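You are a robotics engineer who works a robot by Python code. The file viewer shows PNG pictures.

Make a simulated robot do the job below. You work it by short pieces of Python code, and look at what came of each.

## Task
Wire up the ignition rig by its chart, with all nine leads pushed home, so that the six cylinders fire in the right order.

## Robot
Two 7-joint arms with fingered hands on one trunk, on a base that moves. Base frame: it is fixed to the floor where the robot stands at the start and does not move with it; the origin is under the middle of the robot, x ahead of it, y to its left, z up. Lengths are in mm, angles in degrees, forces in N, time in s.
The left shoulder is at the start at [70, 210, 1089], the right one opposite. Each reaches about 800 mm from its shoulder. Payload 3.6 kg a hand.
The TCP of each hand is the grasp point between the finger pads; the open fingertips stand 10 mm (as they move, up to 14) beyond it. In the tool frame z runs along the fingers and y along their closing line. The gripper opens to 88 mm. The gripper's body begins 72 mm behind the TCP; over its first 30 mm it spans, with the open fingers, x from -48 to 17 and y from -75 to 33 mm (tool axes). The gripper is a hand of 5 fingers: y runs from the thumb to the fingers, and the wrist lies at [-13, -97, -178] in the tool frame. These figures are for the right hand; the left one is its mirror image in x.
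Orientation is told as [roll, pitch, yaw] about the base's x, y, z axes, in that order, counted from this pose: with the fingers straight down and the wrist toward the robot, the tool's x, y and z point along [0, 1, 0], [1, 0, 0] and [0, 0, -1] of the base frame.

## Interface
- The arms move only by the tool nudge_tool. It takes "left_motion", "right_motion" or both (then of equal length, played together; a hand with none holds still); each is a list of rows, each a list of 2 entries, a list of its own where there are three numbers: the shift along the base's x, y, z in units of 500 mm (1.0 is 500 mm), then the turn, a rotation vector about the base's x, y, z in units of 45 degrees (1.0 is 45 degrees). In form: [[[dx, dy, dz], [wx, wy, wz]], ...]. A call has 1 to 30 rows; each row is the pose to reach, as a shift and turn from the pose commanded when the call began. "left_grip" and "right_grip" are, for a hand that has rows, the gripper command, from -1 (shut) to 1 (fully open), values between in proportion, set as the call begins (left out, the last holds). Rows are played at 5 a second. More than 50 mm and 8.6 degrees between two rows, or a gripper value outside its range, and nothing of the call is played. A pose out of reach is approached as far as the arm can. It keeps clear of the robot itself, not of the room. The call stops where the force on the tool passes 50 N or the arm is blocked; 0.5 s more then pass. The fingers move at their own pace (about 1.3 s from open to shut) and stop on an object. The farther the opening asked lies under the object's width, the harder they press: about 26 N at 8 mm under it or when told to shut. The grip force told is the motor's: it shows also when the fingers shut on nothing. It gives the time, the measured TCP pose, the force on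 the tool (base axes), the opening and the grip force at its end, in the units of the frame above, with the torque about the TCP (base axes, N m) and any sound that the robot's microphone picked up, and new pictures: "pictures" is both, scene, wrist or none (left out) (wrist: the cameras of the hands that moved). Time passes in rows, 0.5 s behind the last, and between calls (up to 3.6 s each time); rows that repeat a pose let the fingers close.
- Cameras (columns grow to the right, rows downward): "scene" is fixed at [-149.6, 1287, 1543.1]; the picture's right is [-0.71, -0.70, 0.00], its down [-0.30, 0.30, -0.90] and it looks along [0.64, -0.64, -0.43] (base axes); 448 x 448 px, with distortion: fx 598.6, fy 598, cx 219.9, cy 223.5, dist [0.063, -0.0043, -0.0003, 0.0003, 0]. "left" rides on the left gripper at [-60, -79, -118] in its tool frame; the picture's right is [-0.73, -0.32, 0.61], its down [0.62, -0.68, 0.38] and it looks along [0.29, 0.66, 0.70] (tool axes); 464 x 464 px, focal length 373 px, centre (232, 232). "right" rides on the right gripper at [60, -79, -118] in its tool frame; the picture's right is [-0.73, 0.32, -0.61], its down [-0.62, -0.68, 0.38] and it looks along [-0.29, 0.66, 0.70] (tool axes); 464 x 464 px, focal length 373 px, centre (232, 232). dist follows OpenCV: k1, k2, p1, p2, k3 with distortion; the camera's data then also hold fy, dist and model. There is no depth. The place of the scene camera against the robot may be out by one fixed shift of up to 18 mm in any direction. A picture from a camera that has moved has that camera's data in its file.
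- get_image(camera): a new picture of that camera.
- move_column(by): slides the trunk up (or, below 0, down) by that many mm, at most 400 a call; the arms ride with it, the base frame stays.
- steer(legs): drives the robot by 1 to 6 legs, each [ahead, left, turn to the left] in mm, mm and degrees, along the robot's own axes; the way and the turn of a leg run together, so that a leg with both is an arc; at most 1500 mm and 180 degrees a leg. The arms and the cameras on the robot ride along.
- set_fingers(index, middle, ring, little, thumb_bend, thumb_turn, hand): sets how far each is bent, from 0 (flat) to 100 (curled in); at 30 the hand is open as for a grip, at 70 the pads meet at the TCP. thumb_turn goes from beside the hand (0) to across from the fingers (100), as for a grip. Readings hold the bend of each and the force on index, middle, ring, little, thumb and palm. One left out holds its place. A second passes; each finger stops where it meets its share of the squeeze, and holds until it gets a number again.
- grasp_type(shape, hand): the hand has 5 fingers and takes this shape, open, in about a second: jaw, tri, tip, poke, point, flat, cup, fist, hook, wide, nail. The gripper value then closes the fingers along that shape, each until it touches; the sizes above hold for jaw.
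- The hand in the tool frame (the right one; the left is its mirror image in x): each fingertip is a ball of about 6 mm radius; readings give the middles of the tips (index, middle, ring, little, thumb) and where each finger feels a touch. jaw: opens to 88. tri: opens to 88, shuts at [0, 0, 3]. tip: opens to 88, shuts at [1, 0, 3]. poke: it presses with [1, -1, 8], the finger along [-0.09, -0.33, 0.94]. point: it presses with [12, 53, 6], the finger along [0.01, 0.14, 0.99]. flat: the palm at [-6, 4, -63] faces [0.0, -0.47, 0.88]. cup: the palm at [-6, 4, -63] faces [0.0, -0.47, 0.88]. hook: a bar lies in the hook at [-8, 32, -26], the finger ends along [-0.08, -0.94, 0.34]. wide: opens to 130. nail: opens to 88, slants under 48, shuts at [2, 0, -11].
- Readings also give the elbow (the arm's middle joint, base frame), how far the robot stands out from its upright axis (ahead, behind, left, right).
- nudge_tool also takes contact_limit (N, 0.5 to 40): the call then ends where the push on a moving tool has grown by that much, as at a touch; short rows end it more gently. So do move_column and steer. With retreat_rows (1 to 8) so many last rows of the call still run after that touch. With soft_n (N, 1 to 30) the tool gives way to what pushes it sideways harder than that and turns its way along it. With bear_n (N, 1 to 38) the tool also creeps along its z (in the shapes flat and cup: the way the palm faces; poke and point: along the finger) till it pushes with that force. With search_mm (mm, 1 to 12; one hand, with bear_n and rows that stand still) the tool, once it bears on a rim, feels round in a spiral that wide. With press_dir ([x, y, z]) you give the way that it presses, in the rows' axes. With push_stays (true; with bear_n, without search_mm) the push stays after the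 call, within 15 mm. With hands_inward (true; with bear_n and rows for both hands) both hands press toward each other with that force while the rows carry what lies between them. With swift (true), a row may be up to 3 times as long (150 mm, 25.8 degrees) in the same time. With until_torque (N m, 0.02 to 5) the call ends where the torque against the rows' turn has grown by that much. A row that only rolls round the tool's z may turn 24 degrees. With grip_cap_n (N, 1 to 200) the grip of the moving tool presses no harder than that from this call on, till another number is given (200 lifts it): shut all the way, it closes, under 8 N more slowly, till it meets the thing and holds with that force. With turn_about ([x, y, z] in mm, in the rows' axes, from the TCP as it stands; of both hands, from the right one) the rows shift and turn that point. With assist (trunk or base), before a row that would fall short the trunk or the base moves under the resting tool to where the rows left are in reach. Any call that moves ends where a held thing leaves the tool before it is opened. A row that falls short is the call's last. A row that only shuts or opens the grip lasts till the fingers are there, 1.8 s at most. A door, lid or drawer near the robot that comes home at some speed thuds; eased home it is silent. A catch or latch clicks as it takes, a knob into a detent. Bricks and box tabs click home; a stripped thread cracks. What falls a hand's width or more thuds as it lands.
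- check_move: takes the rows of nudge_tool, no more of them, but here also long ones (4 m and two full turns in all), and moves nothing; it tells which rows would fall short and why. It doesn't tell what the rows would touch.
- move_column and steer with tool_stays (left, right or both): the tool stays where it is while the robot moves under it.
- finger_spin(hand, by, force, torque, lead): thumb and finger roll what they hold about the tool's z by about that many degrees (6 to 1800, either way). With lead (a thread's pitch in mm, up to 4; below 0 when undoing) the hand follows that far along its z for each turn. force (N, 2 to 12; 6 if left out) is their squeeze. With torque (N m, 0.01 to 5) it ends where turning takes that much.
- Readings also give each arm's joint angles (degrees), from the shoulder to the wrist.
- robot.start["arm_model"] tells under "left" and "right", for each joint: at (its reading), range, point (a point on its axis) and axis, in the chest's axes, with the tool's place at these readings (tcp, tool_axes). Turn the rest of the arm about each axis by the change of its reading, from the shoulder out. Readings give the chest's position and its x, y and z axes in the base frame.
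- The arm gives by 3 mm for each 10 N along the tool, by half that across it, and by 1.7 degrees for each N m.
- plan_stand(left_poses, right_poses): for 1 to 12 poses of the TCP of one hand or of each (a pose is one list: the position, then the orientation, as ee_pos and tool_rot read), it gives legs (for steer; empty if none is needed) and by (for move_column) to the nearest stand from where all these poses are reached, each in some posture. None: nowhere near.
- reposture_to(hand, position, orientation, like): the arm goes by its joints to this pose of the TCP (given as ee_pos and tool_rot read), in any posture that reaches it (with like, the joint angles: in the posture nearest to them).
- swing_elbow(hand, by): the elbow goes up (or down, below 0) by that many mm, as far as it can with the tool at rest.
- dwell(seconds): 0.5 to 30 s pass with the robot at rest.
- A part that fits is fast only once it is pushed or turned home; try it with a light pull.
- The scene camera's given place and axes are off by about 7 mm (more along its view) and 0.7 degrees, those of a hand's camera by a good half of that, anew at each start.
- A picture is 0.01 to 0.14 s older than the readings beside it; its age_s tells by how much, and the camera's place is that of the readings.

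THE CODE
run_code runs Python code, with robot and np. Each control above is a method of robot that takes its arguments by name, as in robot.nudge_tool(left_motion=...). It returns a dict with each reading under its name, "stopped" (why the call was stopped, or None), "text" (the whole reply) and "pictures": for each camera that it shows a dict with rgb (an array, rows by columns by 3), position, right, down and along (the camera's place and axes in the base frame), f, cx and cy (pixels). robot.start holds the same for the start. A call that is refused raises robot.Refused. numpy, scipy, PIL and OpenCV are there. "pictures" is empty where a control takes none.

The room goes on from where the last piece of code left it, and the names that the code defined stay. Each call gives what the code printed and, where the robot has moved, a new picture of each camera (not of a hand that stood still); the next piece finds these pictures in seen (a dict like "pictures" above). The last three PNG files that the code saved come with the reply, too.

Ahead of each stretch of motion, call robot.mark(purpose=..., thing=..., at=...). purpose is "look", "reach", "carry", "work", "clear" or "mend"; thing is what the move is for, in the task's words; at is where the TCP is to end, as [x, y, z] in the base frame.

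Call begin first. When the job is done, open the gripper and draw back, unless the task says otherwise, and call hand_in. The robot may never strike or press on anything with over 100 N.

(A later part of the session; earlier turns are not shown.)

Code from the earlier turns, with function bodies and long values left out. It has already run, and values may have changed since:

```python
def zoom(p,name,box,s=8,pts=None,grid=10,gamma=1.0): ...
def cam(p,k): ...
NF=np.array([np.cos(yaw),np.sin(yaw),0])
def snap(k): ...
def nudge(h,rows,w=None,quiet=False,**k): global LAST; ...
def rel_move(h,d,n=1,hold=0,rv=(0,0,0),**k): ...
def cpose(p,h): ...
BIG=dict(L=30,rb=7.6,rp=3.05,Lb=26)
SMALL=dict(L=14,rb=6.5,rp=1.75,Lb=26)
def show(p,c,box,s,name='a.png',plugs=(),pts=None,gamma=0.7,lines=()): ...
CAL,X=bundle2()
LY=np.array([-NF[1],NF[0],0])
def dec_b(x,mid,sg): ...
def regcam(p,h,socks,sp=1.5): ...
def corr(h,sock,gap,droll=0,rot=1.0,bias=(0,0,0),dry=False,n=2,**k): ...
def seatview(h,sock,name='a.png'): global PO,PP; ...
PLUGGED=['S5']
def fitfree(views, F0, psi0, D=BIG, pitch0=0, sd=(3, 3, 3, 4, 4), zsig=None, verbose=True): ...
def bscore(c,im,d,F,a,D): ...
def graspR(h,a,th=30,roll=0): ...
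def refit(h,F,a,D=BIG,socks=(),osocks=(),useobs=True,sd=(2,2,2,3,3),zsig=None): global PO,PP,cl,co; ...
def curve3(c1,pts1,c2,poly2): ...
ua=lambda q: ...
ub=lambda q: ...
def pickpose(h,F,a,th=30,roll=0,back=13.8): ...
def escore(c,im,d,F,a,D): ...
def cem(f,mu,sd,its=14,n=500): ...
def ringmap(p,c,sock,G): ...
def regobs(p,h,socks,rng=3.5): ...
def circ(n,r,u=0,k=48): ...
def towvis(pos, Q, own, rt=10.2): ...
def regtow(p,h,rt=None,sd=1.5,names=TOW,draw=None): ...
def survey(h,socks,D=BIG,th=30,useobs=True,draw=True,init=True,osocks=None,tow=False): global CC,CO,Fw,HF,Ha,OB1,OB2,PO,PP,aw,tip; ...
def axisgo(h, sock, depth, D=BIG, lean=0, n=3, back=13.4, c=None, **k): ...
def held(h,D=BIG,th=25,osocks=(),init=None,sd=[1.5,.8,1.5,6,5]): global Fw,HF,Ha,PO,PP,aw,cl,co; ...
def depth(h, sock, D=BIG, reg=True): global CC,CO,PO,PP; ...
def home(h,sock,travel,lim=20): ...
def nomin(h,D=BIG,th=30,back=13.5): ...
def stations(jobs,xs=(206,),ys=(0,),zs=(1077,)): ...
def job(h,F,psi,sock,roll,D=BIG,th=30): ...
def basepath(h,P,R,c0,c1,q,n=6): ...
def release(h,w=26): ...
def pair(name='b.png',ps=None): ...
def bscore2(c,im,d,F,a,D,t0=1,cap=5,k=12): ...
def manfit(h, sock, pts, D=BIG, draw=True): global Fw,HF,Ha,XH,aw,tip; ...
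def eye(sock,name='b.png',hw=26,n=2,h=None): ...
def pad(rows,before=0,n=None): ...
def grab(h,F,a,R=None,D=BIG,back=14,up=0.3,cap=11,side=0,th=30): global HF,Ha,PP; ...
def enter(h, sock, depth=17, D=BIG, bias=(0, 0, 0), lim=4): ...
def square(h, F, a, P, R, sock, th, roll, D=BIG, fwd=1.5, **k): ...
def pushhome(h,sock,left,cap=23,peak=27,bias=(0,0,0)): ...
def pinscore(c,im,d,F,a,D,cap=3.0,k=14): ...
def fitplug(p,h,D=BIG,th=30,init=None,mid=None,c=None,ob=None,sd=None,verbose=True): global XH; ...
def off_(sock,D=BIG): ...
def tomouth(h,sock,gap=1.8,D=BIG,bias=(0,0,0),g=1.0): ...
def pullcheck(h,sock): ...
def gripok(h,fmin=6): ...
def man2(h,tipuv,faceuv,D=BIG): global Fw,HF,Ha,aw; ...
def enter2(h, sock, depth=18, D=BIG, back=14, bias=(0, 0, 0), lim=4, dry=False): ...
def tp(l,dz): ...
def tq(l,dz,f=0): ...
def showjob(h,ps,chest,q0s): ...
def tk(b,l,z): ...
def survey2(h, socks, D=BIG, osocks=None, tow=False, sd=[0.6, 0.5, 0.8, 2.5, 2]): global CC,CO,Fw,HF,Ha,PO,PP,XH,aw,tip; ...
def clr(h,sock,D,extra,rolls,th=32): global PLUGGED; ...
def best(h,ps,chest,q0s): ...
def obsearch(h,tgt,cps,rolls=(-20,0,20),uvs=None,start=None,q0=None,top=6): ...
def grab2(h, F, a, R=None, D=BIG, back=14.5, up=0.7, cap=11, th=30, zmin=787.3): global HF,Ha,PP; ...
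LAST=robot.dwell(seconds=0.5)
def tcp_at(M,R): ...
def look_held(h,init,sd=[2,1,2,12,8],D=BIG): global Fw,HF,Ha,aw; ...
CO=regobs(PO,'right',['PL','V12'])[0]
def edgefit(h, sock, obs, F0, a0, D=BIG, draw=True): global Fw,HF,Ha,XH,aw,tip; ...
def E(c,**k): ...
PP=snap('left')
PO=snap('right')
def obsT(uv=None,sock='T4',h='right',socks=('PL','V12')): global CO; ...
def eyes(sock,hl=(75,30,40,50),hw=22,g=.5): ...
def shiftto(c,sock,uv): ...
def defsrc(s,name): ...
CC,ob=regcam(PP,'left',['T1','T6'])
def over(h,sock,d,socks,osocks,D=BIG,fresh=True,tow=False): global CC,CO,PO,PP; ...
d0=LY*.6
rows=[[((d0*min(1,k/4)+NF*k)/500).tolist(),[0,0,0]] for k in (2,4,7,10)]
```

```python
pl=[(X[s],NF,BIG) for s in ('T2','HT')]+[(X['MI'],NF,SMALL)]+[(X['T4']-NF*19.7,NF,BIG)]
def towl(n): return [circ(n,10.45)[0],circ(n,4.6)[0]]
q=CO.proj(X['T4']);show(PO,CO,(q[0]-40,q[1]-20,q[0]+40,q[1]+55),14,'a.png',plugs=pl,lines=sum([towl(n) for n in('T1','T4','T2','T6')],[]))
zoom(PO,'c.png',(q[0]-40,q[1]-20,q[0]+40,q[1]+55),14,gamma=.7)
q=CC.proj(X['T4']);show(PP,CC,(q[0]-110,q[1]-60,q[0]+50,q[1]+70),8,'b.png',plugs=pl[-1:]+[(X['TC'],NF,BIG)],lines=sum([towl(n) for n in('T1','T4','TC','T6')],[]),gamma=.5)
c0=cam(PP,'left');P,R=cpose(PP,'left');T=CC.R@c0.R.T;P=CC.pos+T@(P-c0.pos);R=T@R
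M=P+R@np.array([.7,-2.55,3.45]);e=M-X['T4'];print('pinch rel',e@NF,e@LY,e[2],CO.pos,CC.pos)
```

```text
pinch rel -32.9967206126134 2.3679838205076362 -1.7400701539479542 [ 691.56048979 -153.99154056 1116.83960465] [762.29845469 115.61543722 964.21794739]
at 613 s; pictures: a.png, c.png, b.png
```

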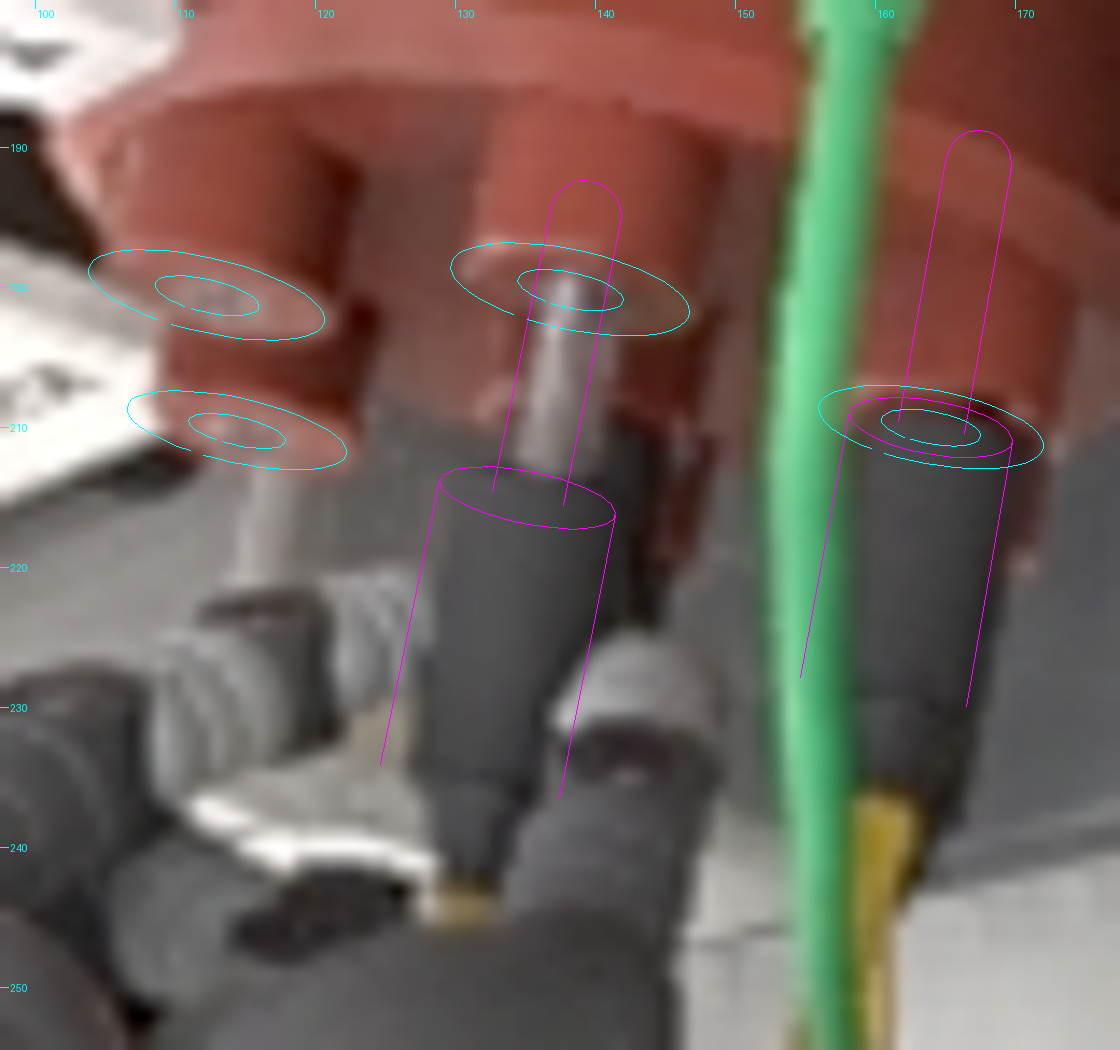

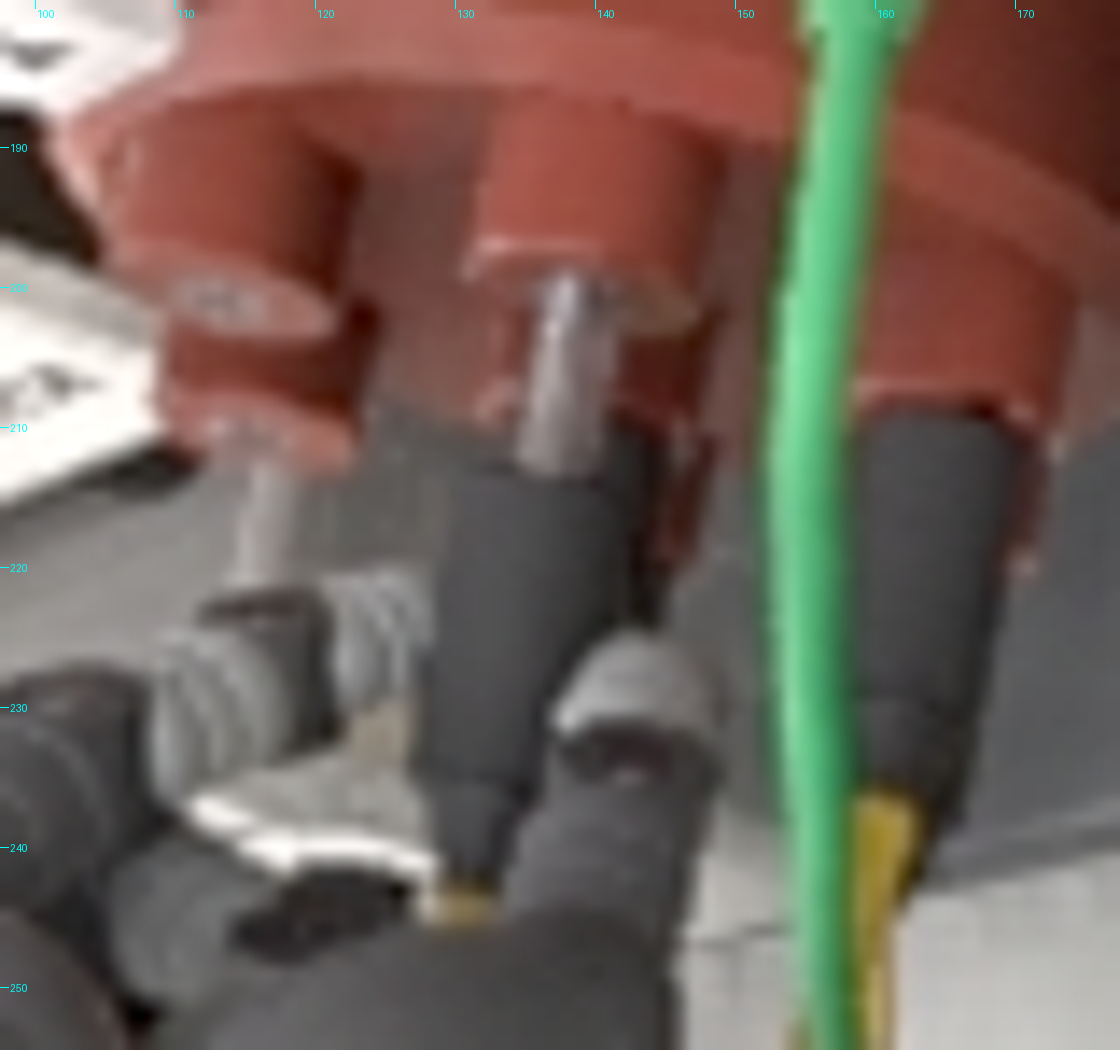

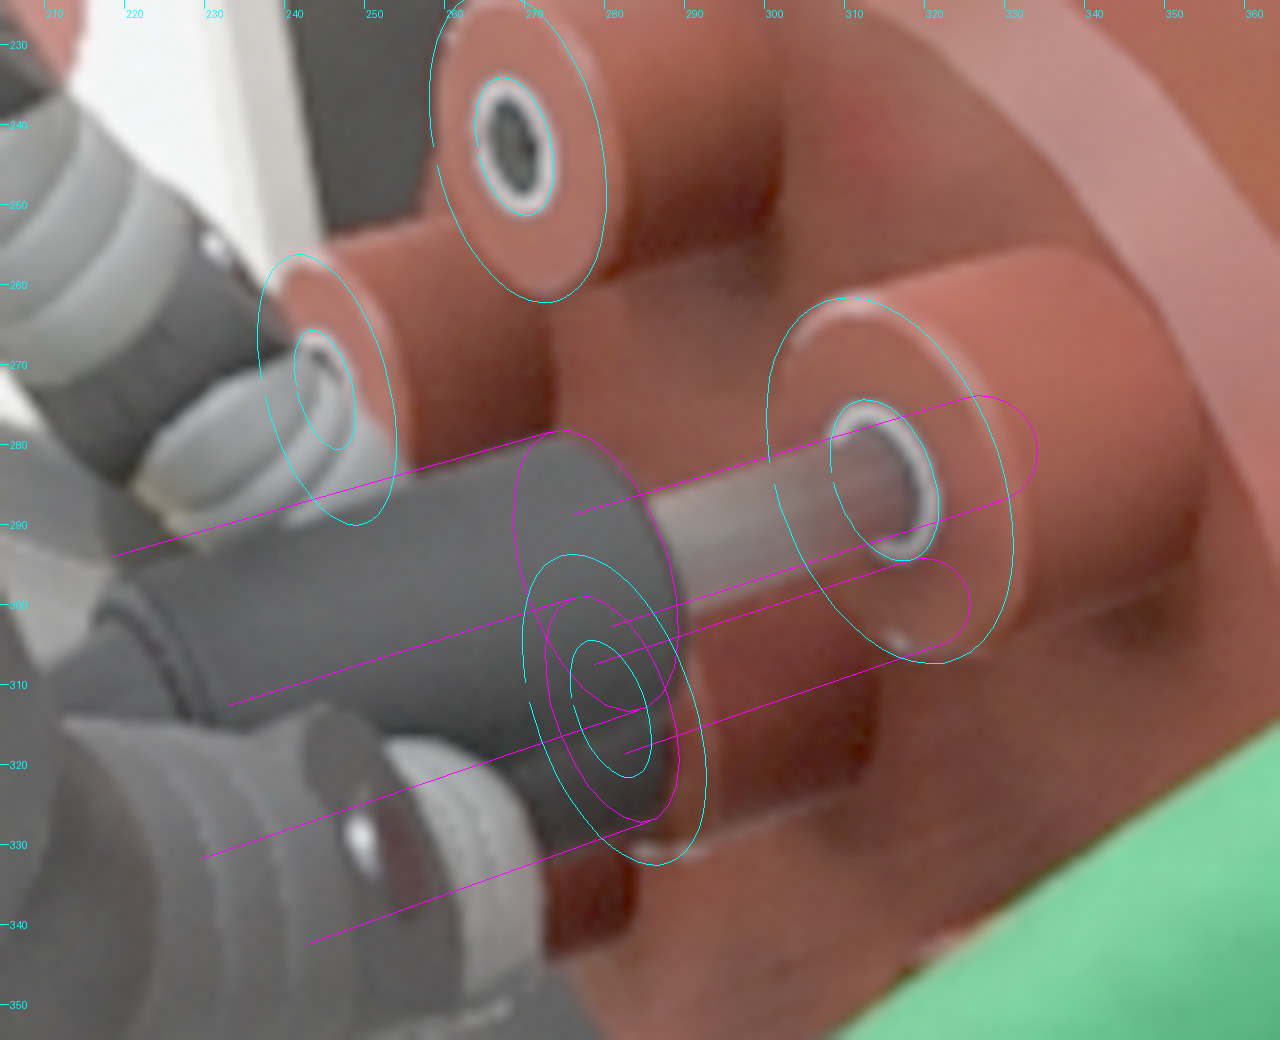

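```python
rel_move('left',LY*2.0+np.array([0,0,1.2])+NF*1.0,n=2,hold=2,contact_limit=9)
over('left','T4',12,['T1','T4'],['PL','V12'])
```

```text
stop: None | t 614.4 pos [834.0, 250.2, 926.1] rot [-43.8, -43.4, 77.0] F [-9.1, -6.8, -3.3] T [-0.06, 0.04, -0.01] w 5.7 gf 14.8
  J [32.5, 53.2, -42.9, 62.1, -43.3, -45.2, 144.6] tips [-1.3, 7.2, 3.5] [2.2, -15.2, 2.3] ff [12.2, 0.0, 0.0, 0.0, 19.7, 0.0]
  > left_touch: [[-1.3, 3.6, 4.6], -, -, -, [1.6, -11.4, 3.1]]
  > left joints allow a turn about the tool's z of: [60.0, -170.0]
left T1 [-0.8 -0.8] 1.79; T4 [-1.3 -0.8] 1.34; cam shift [ 0.2 -0.5 -0.4] [-0.03 -0.01  0.01] res 0.4
right joint shift [-1.3 -2. ] {'PL': np.float64(2.61), 'V12': np.float64(0.65)}
at 614 s; pictures: scene, b.png, c.png
```

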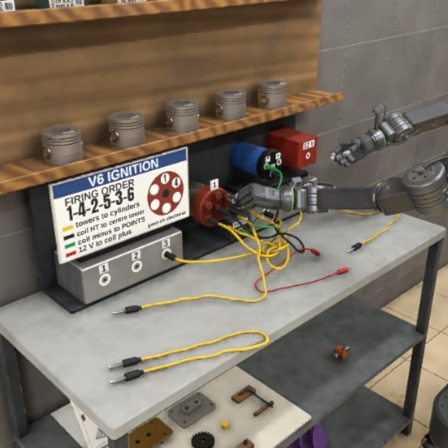

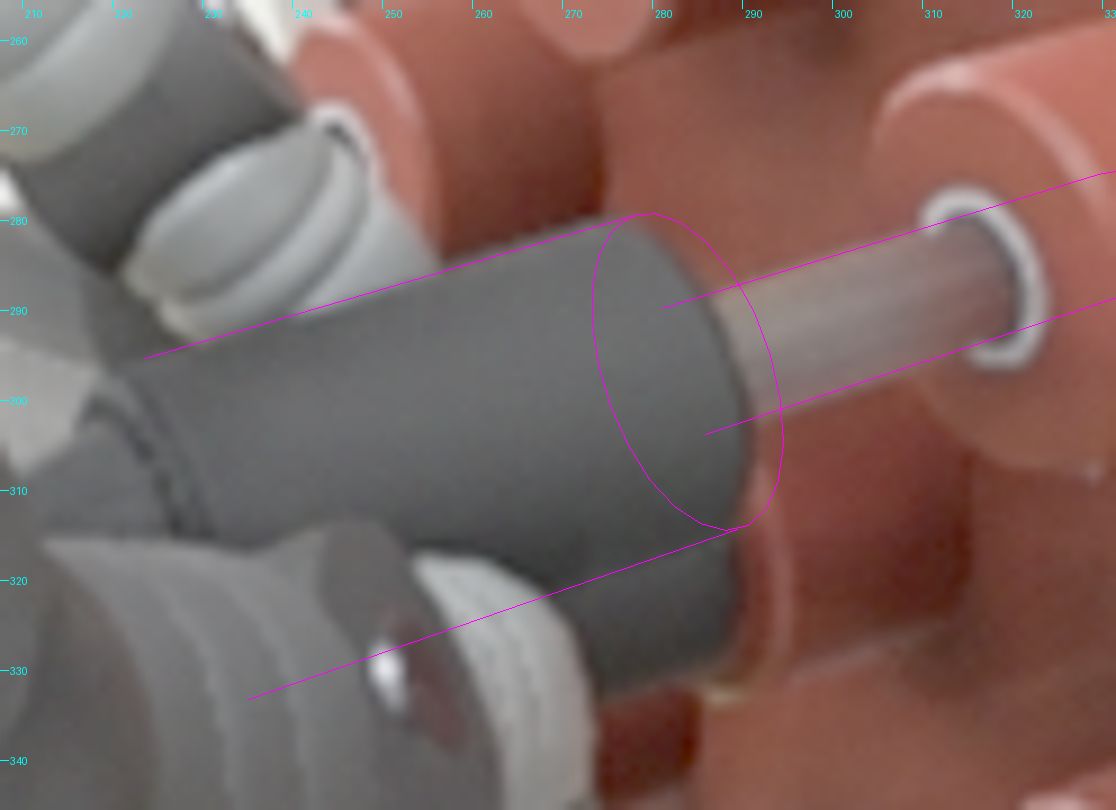

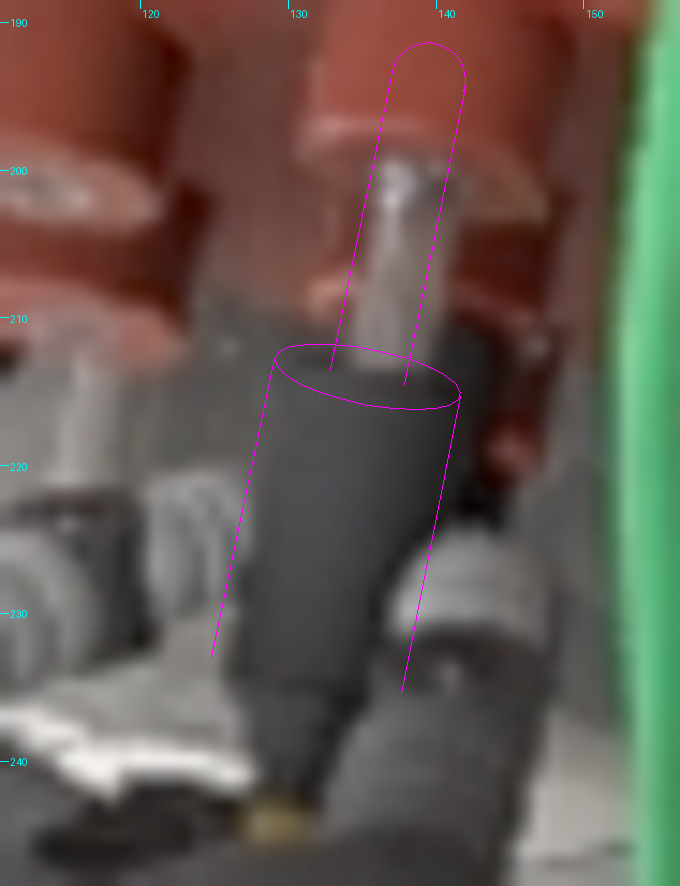

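```python
rel_move('left',-LY*4.5+np.array([0,0,-.2])-NF*0.5,n=3,hold=2,contact_limit=12)
over('left','T4',12,['T1','T4'],['PL','V12'])
```

```text
stop: None | t 615.6 pos [836.4, 248.0, 925.3] rot [-43.8, -43.5, 77.3] F [-6.0, -2.8, -3.7] T [-0.02, 0.03, 0.04] w 6.0 gf 14.5
  J [32.3, 53.1, -42.7, 63.0, -43.1, -46.0, 143.9] tips [-1.3, 8.3, 3.8] [-1.0, -14.7, 2.7] ff [13.5, 0.1, 0.0, 0.0, 17.3, 0.0]
  > left_touch: [[-1.1, 5.3, 4.0], -, -, -, [0.0, -11.7, 2.1]]
  > left joints allow a turn about the tool's z of: [60.0, -180.0]
left T1 [-2.  -1.2] 1.74; T4 [-2.6 -1.4] 1.30; cam shift [ 0.7 -0.7 -0.7] [-0.03 -0.   -0.01] res 0.3
right joint shift [ 0.25 -2.15] {'PL': np.float64(2.65), 'V12': np.float64(0.75)}
at 616 s; pictures: scene, left, b.png, c.png
```

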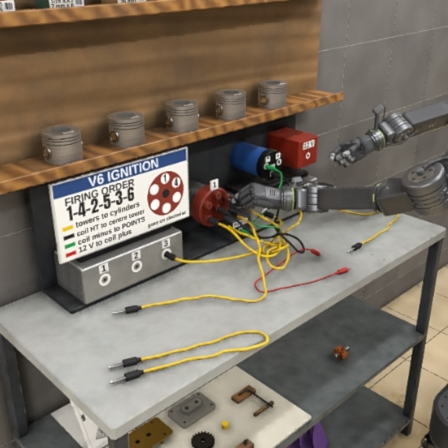

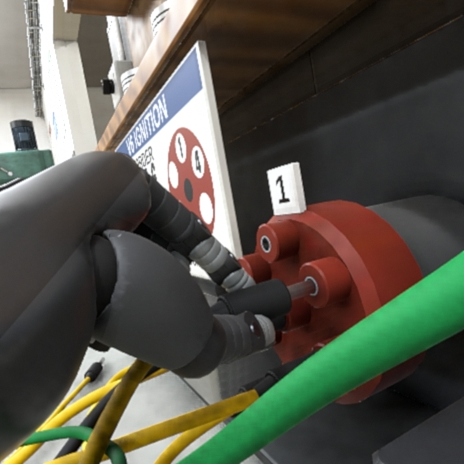

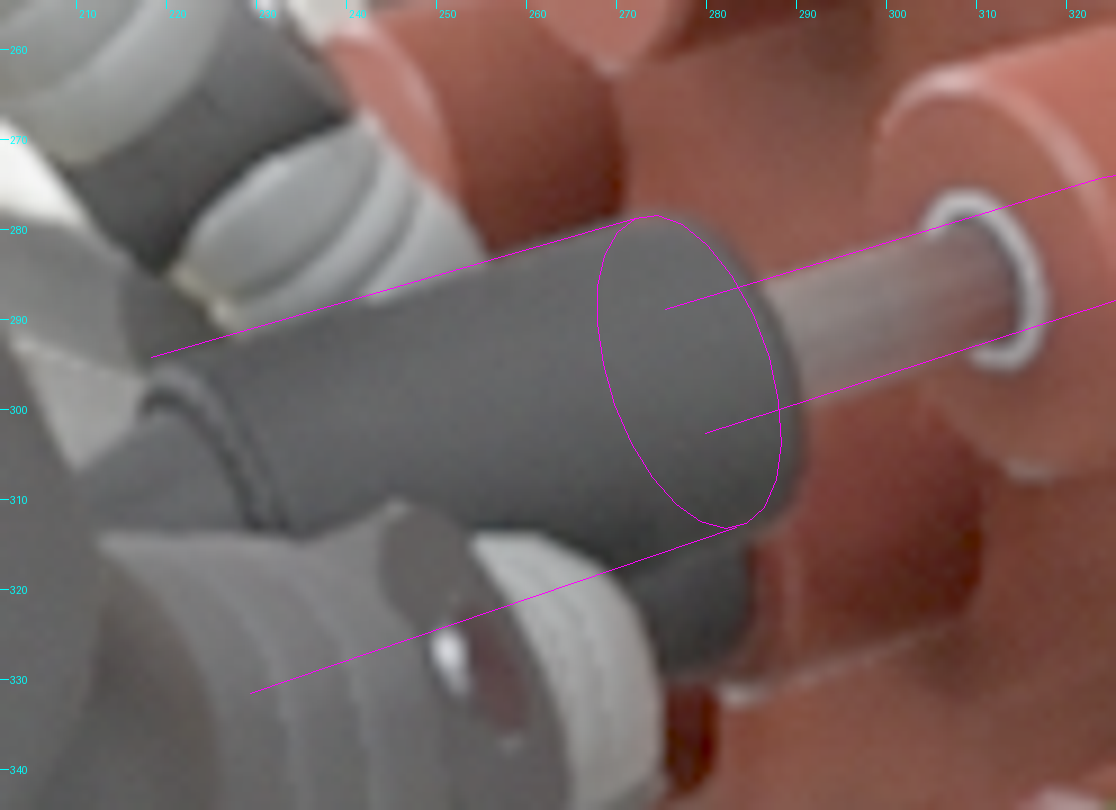

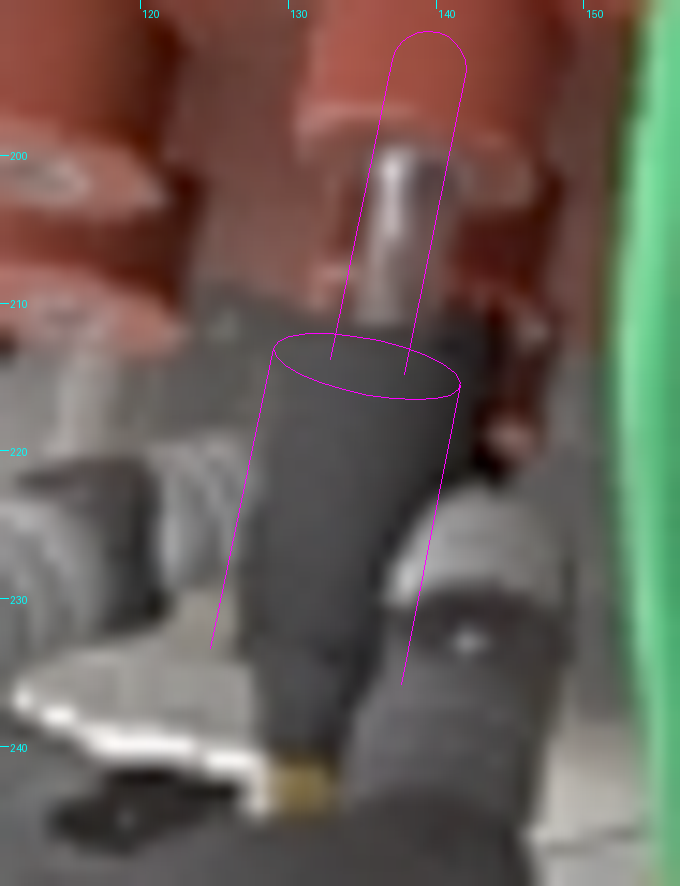

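```python
d0=-LY*1.0
rows=[[((d0*min(1,k/4)+NF*k)/500).tolist(),[0,0,0]] for k in (1.5,3.5,6,8.5)]
nudge('left',rows,contact_limit=7)
over('left','T4',20,['T1','T4'],['PL','V12']);pair('a.png')
```

```text
stop: None | t 617.0 pos [842.1, 246.5, 926.1] rot [-43.9, -43.5, 77.3] F [-8.4, -2.5, -2.6] T [-0.02, 0.02, 0.03] w 6.0 gf 15.7
  J [33.6, 51.7, -42.8, 60.9, -43.8, -45.3, 143.6] tips [-1.3, 8.3, 3.8] [-1.0, -14.7, 2.7] ff [14.4, 0.0, 0.1, 0.1, 17.7, 0.0]
  > left_touch: [[-0.8, 4.9, 4.1], -, -, -, [0.4, -10.3, 2.4]]
  > left joints allow a turn about the tool's z of: [60.0, -160.0]
left T1 [-4.1 -0.9] 1.65; T4 [-5.1 -0.6] 1.25; cam shift [ 1.8 -0.9 -0.6] [-0.05 -0.01 -0.01] res 0.7
right joint shift [-1.05  0.4 ] {'PL': np.float64(2.57), 'V12': np.float64(1.51)}
at 617 s; pictures: scene, left, b.png, c.png, a.png
```

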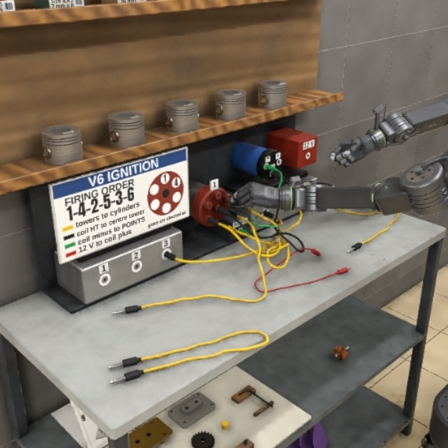

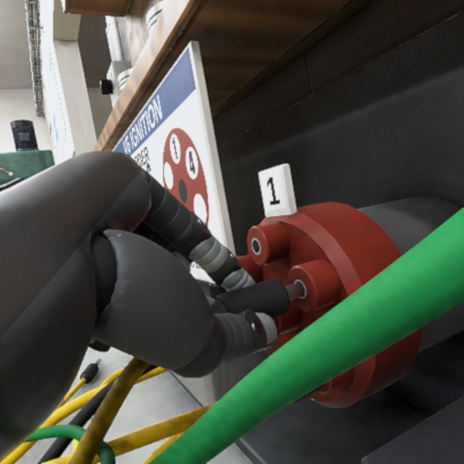

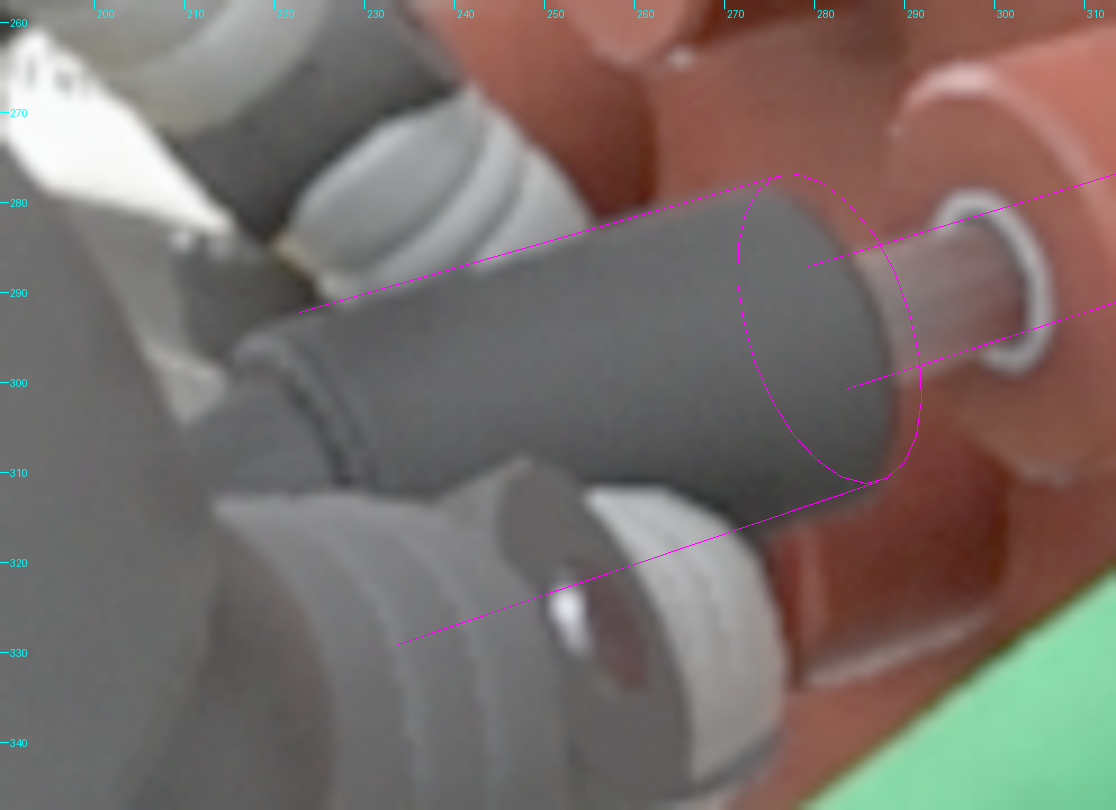

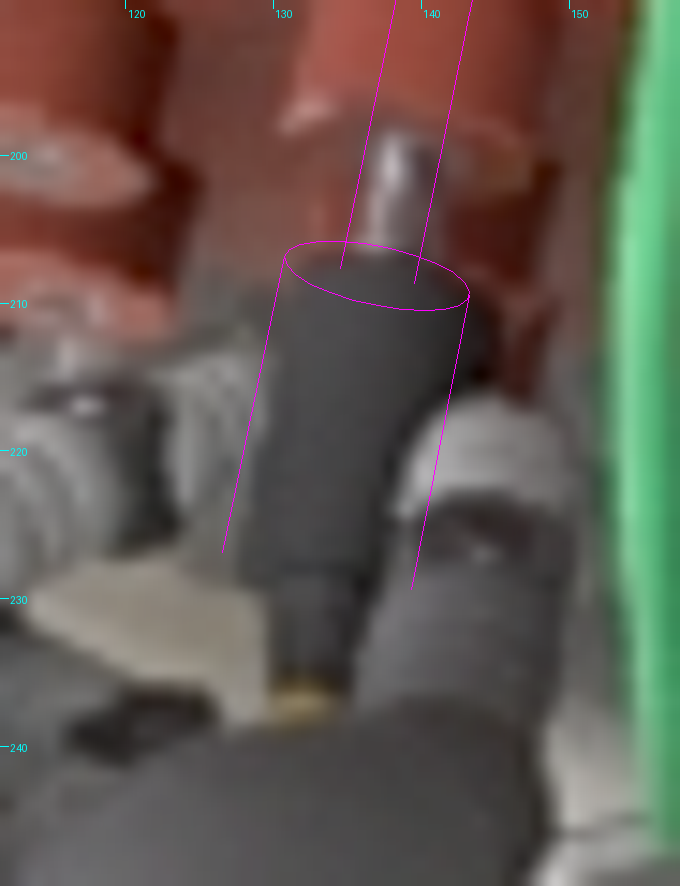

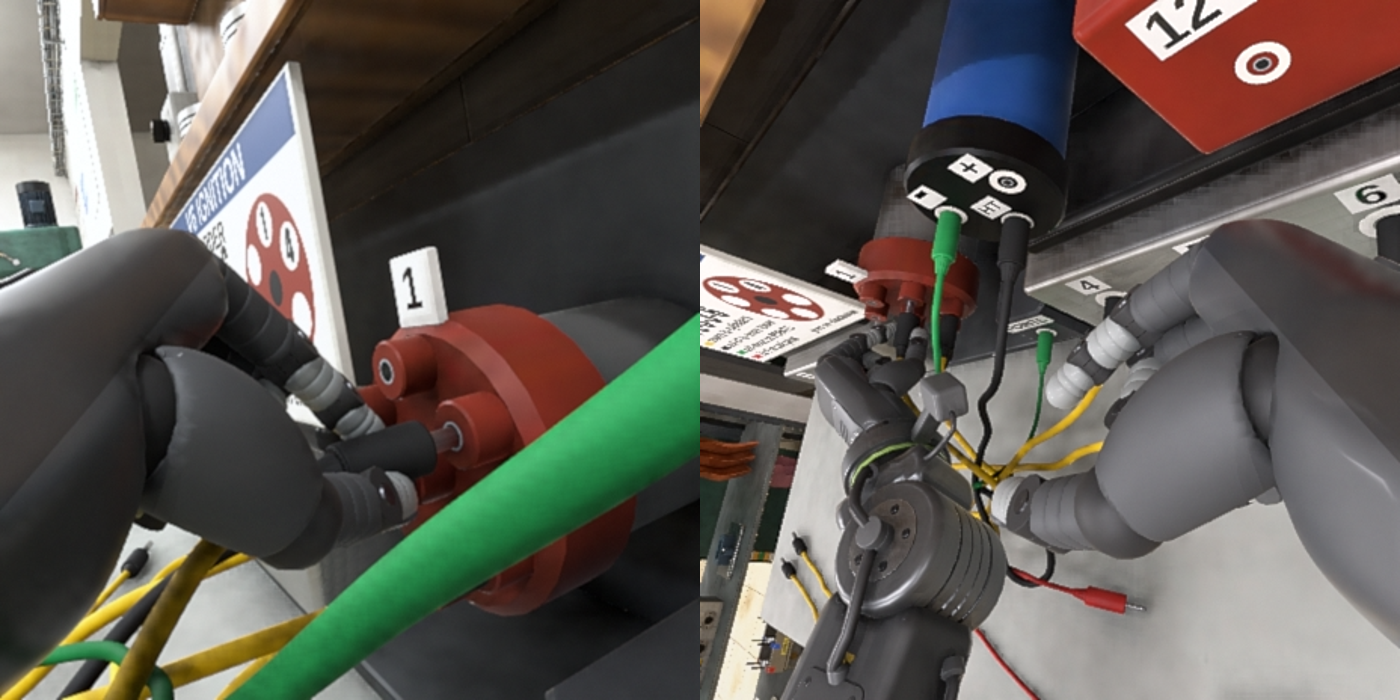

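```python
ok=pushhome('left','T4',11.5,cap=23,bias=-LY*.6);print(ok);pair('b.png')
```

```text
stop: None | t 618.9 pos [856.2, 247.4, 928.2] rot [-44.1, -43.6, 77.7] F [-19.3, -2.6, -1.3] T [-0.05, -0.05, 0.09] w 5.0 gf 23.1
  J [37.3, 48.3, -43.1, 54.8, -46.0, -43.0, 143.8] tips [-1.4, 6.0, 2.4] [4.3, -14.4, 3.5] ff [24.6, 0.0, 0.0, 0.0, 27.4, 0.0]
  > left_touch: [[-1.4, 4.0, 3.3], -, -, -, [2.5, -10.9, 2.5]]
  > left joints allow a turn about the tool's z of: [50.0, -130.0]
  > heard: snap
True
at 619 s; pictures: scene, left, a.png, b.png
```

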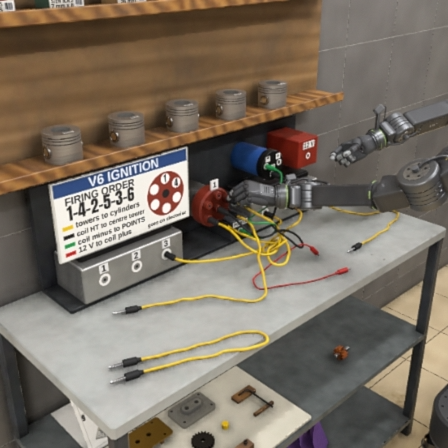

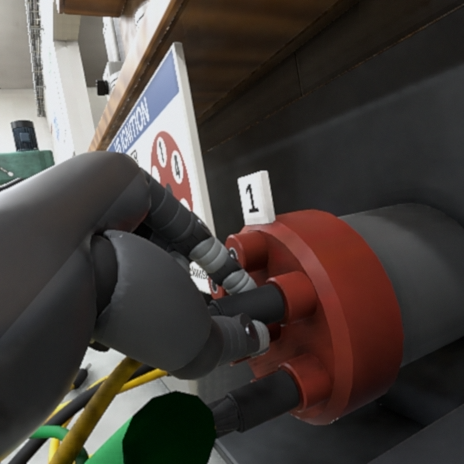

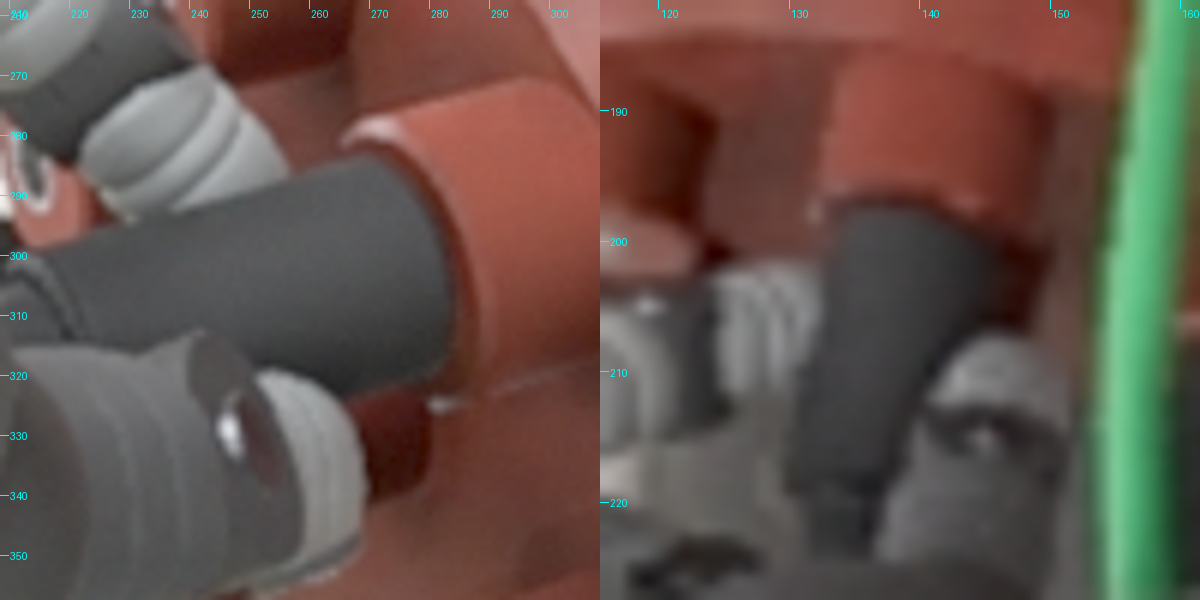

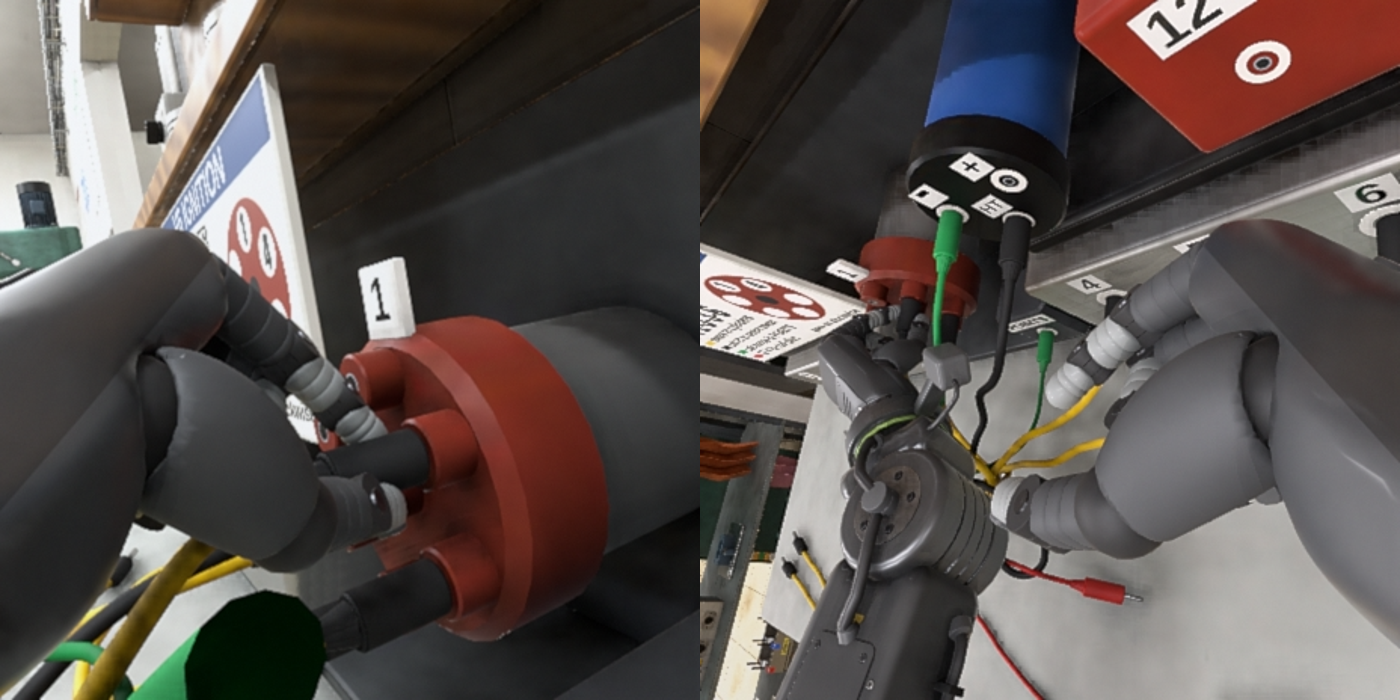

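```python
pullcheck('left','T4');seatview('left','T4');print(LAST['left_wrist_force'])
```

```text
pull 4.4 N False [852.9, 245.3, 926.6] []
[4.4, 1.0, -0.6]
at 620 s; pictures: scene, right, left, a.png
```

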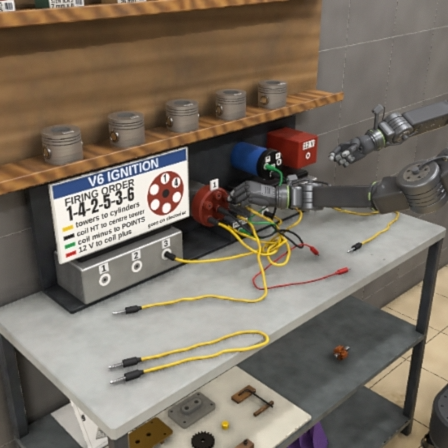

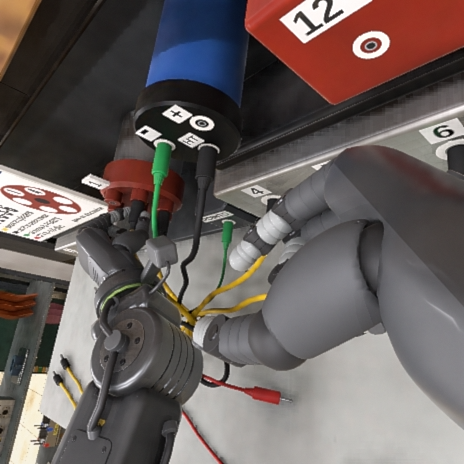

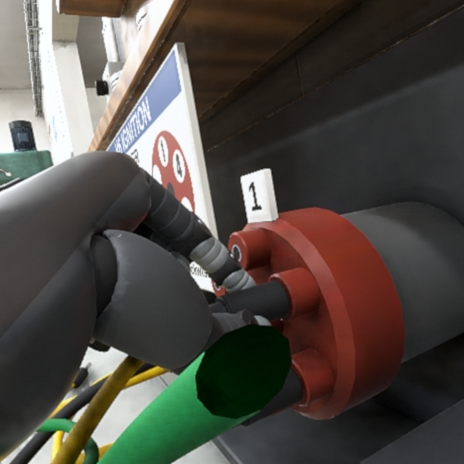

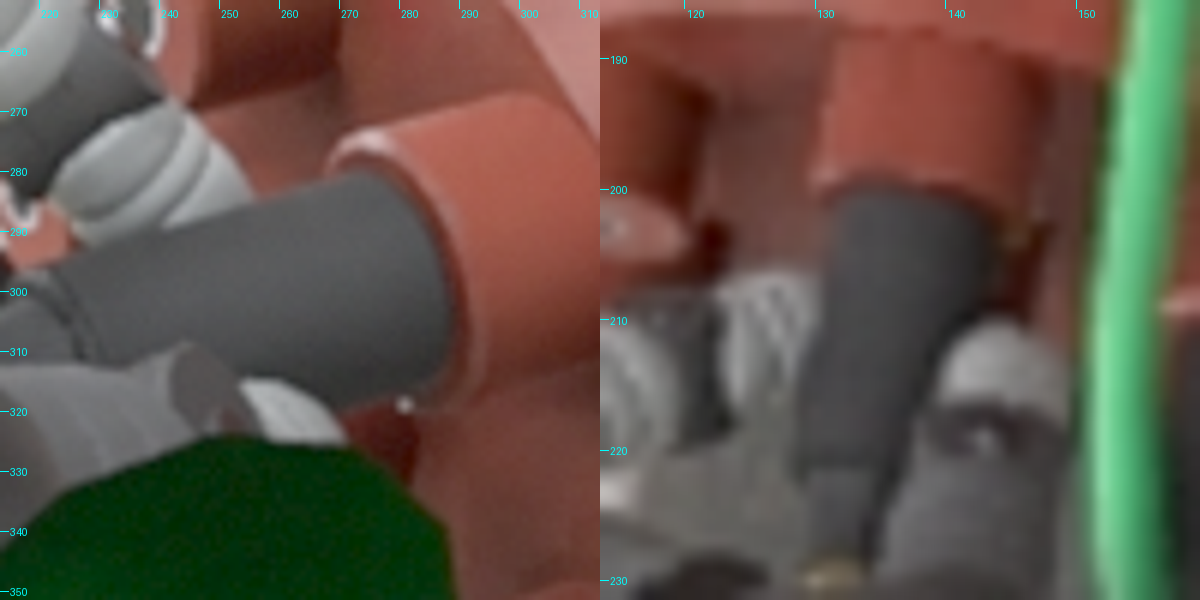

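```python
PLUGGED.append('T4')
zoom(PO,'a.png',(150,290,330,464),6,gamma=.8)
SC=snap('scene');zoom(SC,'b.png',(220,190,410,320),7)
```

```text
at 620 s; pictures: a.png, b.png
```

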